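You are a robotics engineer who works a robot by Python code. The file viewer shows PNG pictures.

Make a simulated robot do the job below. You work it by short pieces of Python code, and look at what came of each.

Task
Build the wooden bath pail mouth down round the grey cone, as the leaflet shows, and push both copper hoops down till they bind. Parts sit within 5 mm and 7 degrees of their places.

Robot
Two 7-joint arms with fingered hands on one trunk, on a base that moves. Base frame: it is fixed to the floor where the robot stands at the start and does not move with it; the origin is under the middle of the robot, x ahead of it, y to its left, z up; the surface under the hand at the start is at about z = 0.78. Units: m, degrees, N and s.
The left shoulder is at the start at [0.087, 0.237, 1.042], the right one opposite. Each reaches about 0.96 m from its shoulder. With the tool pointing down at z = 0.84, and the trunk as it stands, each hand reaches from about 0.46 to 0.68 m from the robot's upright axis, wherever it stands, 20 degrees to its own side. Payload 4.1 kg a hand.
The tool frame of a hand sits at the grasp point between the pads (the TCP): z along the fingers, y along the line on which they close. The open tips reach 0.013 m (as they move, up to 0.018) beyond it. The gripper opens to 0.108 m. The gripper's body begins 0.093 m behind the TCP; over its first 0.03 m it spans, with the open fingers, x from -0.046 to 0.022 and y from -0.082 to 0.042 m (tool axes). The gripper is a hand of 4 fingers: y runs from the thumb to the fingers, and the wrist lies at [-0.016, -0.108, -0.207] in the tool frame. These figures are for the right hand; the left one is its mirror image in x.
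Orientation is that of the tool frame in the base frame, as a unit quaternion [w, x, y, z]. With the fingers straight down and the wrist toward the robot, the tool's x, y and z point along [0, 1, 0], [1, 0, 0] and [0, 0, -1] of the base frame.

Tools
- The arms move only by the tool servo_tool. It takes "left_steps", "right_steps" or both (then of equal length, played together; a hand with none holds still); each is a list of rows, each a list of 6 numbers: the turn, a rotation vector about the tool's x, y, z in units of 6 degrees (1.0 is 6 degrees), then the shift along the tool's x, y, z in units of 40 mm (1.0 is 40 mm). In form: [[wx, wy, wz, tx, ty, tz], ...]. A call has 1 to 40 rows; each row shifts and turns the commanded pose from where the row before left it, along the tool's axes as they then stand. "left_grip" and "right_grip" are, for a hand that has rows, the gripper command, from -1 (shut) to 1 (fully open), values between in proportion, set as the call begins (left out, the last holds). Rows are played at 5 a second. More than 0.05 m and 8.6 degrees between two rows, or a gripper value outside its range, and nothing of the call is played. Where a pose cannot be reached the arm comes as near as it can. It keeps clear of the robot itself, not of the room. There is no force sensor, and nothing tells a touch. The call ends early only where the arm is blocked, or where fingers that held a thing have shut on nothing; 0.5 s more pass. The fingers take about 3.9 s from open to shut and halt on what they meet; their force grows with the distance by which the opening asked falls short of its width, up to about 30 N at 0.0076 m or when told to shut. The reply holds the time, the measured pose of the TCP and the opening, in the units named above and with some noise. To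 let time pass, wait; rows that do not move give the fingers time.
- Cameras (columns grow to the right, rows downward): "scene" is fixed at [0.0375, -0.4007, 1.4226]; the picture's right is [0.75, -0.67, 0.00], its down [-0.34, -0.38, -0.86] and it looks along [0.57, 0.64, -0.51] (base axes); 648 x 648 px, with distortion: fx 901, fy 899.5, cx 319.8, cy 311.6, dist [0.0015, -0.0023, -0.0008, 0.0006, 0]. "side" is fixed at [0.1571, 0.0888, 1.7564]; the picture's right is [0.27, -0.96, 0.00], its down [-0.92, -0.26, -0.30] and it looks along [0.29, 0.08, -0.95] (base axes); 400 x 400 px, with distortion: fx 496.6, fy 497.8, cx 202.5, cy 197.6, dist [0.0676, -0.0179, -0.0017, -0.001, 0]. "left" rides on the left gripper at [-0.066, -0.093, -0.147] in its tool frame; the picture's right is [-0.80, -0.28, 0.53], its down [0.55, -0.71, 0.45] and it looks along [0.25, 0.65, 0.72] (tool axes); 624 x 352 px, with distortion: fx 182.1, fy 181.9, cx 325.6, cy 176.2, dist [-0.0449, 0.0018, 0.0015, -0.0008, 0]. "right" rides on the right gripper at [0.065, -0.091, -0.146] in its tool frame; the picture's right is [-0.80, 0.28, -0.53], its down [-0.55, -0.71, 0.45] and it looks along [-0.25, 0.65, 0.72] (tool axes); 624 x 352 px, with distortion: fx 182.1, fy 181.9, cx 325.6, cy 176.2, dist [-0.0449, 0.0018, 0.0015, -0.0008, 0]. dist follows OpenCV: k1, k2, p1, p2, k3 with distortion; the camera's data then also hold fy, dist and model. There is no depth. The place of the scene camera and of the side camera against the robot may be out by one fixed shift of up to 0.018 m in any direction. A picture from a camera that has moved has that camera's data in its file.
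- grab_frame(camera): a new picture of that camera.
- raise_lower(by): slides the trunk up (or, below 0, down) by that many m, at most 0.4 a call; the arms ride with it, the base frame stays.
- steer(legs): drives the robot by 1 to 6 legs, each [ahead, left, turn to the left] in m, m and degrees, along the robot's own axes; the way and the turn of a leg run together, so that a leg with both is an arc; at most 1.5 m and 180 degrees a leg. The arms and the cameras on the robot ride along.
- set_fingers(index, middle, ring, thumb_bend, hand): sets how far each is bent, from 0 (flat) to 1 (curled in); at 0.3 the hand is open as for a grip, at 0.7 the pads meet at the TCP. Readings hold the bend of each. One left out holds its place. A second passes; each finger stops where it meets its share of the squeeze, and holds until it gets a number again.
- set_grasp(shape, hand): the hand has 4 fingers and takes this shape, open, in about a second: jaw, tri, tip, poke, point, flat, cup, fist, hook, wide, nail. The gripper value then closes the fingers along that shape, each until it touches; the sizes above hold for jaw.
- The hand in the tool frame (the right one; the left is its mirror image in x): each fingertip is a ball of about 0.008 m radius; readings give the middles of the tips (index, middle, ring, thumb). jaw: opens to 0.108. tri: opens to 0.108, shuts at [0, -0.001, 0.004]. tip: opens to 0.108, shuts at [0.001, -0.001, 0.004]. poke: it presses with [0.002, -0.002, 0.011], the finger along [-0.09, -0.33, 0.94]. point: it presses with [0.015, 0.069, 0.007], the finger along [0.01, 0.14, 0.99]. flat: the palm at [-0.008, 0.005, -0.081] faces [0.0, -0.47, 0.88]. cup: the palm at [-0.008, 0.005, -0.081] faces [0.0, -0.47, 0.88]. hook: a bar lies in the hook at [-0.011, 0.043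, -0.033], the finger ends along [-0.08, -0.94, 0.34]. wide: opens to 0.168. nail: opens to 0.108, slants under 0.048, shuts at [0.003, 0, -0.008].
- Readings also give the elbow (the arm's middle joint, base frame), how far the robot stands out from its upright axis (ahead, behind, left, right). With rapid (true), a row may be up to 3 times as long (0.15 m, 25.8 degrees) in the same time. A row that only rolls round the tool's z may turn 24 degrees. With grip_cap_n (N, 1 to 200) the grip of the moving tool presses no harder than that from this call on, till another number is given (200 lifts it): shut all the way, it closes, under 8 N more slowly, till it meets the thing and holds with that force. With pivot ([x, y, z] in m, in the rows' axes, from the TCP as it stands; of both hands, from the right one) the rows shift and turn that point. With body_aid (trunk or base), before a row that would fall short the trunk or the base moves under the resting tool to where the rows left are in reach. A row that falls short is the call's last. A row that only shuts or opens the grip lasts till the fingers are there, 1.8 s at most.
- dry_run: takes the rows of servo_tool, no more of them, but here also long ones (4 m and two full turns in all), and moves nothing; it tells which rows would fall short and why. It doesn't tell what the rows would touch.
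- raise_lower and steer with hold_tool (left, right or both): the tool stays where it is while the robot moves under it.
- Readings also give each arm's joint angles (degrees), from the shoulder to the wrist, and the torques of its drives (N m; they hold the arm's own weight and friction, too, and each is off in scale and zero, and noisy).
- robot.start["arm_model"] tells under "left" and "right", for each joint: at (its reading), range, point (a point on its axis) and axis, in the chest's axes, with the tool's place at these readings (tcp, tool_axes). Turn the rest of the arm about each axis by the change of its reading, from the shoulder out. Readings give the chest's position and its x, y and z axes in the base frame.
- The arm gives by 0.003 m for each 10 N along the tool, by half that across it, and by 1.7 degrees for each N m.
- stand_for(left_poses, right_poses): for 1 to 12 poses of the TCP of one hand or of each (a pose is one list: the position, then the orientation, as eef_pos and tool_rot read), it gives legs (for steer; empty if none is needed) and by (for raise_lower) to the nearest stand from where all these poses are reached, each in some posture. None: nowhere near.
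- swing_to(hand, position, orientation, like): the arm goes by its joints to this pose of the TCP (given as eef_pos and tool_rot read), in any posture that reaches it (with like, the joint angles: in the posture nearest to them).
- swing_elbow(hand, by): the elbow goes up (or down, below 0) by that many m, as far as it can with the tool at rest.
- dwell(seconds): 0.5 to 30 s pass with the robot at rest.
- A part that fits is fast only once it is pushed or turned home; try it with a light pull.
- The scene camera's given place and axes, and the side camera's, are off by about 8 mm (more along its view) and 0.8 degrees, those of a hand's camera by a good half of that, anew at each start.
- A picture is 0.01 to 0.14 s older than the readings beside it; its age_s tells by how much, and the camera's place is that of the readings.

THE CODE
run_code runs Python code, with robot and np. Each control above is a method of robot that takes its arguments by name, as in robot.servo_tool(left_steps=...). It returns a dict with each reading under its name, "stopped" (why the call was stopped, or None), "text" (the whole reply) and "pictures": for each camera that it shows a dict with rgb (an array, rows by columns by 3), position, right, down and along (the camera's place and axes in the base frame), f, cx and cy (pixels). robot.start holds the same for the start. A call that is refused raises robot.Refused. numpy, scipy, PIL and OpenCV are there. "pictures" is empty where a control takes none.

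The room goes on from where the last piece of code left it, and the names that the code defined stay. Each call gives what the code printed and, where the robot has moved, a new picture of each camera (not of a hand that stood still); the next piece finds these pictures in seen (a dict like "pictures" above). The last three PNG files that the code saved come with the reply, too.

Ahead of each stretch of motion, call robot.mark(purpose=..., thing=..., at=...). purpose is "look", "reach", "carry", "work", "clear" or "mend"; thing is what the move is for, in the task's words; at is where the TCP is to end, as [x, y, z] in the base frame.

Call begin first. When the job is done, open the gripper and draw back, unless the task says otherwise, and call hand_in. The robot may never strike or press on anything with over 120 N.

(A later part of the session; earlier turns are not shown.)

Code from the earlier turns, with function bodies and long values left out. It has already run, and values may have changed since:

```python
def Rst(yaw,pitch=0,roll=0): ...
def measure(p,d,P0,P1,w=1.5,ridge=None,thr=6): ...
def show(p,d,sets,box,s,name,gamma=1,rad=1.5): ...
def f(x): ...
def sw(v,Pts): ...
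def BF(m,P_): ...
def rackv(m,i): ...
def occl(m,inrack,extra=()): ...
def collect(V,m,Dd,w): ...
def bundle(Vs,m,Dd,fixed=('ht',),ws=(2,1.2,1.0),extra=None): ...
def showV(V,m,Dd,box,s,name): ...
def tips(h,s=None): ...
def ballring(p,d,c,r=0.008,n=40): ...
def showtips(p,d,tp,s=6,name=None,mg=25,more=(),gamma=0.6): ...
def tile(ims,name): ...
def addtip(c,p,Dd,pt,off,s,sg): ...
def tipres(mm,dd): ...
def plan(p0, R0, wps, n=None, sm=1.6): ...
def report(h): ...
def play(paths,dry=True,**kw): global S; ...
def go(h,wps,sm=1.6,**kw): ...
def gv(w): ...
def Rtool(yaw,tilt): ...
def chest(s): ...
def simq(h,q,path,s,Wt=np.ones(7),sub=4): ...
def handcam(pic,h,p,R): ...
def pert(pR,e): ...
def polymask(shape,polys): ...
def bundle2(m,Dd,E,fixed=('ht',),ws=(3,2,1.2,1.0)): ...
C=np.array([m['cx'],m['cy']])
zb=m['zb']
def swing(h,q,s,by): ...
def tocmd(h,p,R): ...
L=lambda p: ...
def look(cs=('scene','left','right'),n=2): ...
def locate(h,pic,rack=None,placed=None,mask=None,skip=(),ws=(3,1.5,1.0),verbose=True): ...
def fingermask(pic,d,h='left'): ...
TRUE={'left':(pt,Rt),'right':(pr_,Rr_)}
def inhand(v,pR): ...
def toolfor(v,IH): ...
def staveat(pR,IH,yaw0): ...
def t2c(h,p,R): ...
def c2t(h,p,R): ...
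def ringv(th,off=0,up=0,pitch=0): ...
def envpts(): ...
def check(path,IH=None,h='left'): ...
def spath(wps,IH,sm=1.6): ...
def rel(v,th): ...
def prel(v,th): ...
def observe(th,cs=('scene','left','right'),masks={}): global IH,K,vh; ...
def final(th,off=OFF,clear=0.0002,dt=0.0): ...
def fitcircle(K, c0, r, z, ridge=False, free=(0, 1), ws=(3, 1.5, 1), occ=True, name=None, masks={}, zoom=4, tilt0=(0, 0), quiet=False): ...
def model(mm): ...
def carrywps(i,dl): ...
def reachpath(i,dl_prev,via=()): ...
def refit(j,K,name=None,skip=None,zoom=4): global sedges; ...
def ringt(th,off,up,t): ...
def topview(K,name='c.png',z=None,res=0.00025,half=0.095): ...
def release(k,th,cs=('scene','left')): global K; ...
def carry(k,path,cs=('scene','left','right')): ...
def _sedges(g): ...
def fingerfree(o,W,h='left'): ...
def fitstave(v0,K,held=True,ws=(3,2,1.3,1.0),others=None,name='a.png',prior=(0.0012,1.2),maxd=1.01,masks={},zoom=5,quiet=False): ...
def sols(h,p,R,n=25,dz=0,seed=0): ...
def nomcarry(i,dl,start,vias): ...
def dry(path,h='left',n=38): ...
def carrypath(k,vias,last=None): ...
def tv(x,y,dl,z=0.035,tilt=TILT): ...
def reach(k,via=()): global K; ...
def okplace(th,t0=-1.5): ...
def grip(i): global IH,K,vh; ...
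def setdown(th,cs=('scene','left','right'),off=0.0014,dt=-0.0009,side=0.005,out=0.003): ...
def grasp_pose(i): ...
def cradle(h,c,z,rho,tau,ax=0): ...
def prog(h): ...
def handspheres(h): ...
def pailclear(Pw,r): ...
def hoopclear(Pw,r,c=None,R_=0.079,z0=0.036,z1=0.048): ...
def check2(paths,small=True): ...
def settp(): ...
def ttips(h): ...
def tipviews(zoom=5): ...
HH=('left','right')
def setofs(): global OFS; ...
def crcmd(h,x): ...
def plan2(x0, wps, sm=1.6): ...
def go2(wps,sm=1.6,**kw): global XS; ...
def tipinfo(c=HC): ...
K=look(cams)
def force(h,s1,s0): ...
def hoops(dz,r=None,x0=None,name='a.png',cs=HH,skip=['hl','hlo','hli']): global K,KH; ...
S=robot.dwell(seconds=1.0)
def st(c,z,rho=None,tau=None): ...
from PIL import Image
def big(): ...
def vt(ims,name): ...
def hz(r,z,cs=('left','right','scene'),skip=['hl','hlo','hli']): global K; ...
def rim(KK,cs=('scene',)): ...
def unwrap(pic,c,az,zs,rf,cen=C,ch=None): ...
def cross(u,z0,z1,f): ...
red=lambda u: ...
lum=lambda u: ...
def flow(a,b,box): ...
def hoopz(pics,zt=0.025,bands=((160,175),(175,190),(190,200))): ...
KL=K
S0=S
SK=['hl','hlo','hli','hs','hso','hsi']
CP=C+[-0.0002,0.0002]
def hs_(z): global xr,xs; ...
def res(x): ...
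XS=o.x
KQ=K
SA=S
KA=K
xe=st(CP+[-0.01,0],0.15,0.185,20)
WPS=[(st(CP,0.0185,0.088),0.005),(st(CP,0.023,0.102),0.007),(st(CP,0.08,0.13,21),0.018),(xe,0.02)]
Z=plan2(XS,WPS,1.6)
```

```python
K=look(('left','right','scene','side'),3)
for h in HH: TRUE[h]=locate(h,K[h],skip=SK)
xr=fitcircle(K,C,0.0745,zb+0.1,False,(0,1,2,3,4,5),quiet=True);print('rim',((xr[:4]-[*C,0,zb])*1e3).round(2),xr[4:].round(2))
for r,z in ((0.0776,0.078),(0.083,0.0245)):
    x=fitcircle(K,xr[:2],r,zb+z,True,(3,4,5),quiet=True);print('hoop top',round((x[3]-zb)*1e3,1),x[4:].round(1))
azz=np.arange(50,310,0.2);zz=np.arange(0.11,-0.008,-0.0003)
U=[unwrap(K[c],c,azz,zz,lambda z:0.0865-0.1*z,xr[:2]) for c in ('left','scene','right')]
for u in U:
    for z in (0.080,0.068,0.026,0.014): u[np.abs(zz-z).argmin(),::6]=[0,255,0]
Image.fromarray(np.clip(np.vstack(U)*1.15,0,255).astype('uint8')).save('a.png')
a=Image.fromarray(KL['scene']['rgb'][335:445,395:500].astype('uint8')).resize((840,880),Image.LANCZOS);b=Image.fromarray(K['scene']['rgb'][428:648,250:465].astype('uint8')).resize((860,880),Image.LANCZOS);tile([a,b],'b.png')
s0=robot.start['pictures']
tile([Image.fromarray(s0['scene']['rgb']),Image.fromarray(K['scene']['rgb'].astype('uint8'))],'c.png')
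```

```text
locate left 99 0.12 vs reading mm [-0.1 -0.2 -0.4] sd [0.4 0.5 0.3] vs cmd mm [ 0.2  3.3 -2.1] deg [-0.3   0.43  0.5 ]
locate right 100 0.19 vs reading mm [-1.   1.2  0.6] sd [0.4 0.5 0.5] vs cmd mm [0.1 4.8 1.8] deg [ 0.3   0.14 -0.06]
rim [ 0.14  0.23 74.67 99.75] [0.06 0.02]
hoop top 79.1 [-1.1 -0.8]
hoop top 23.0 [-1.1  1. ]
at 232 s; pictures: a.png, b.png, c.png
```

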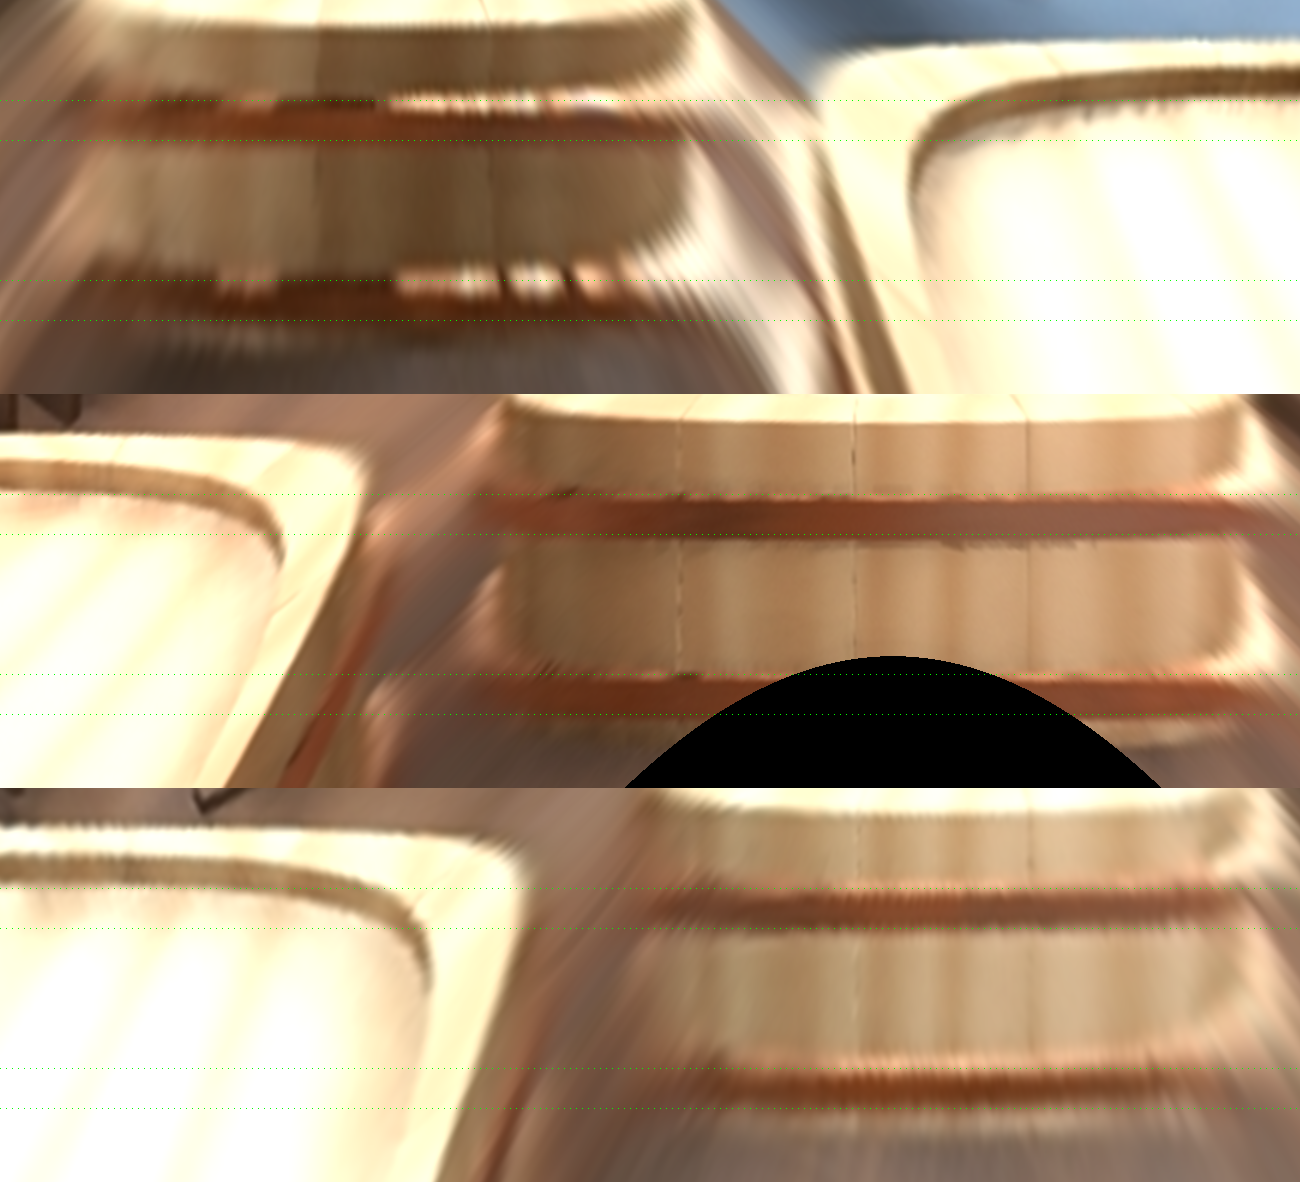

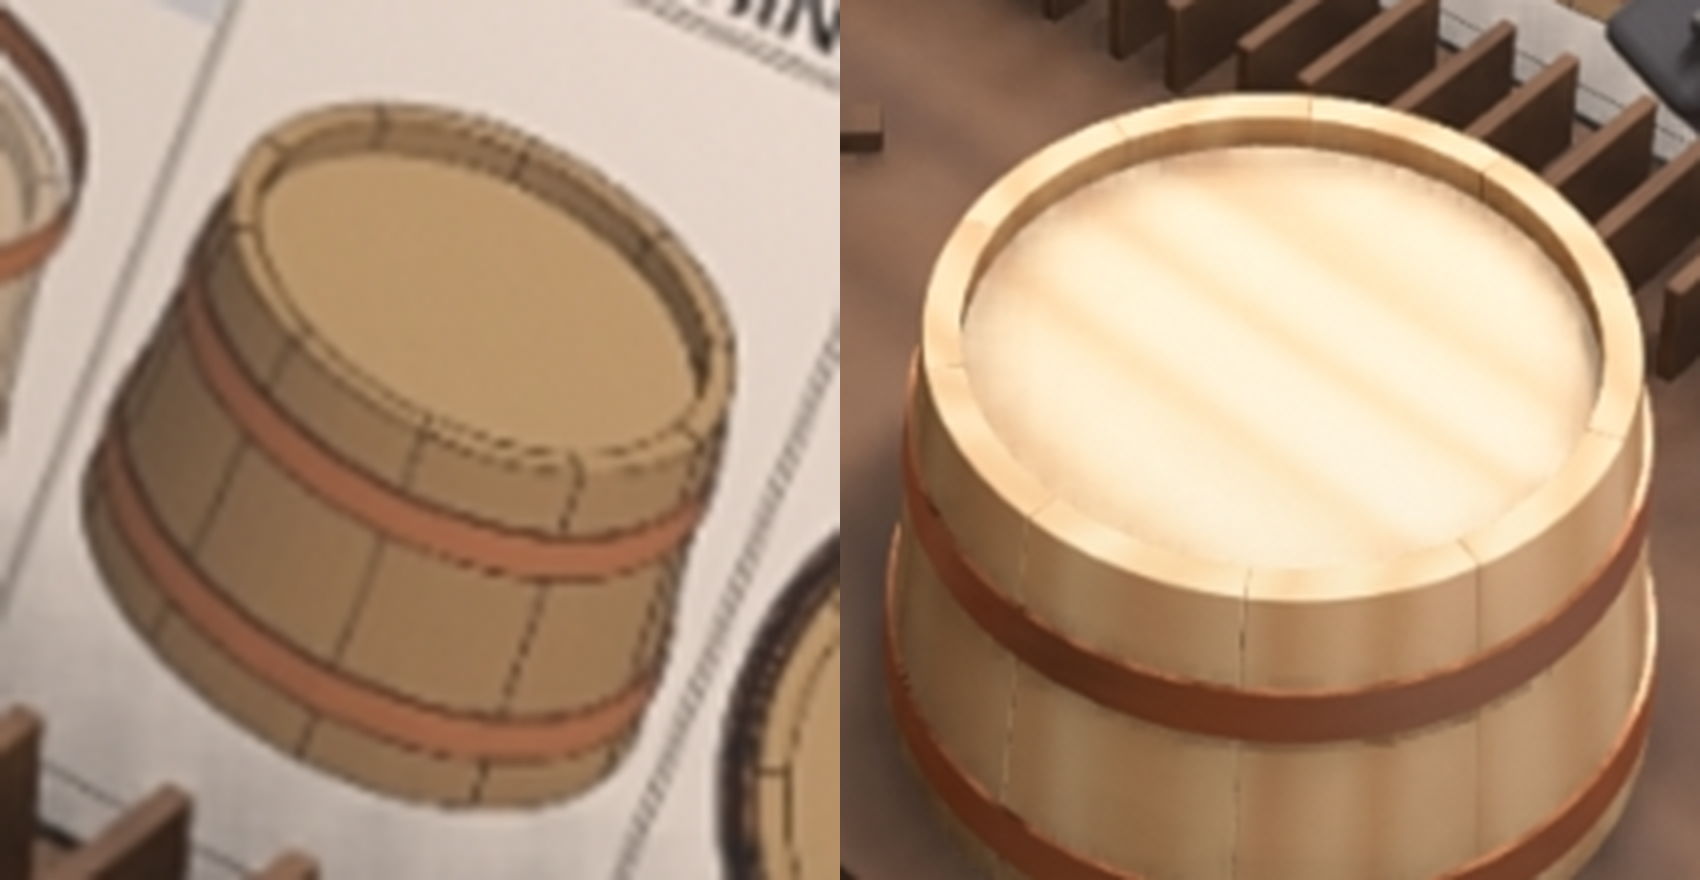

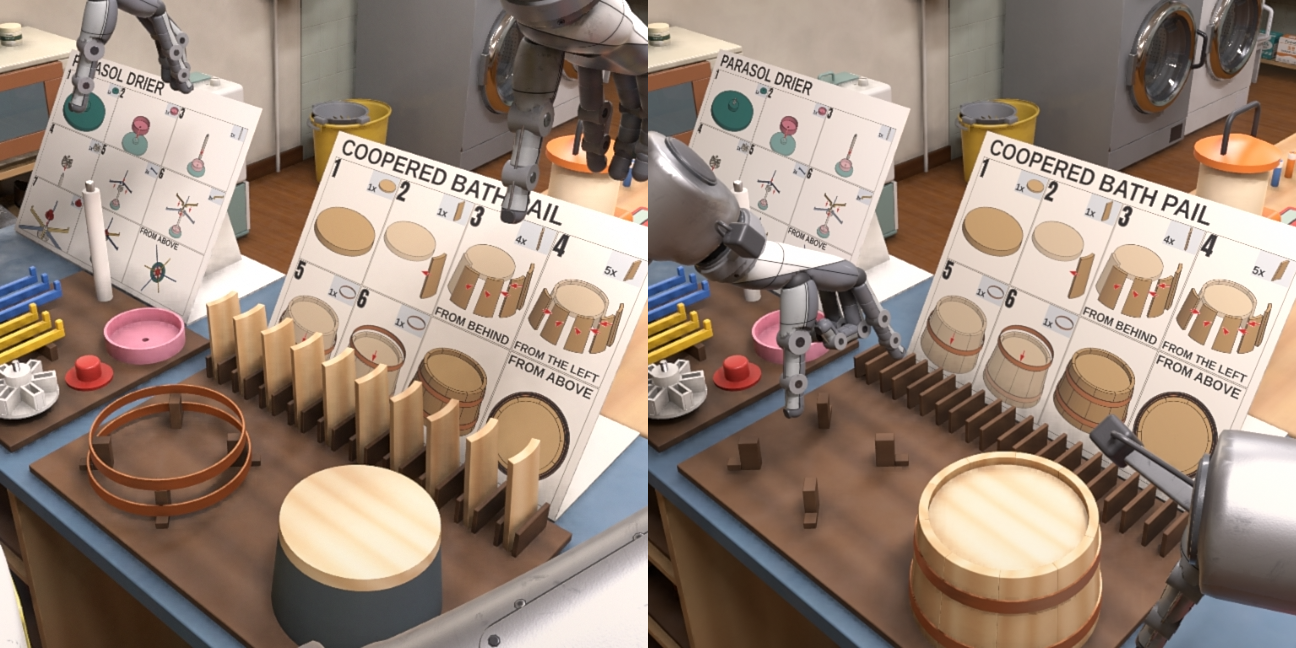

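Request:
hand_in()

```text
Handed in.
```

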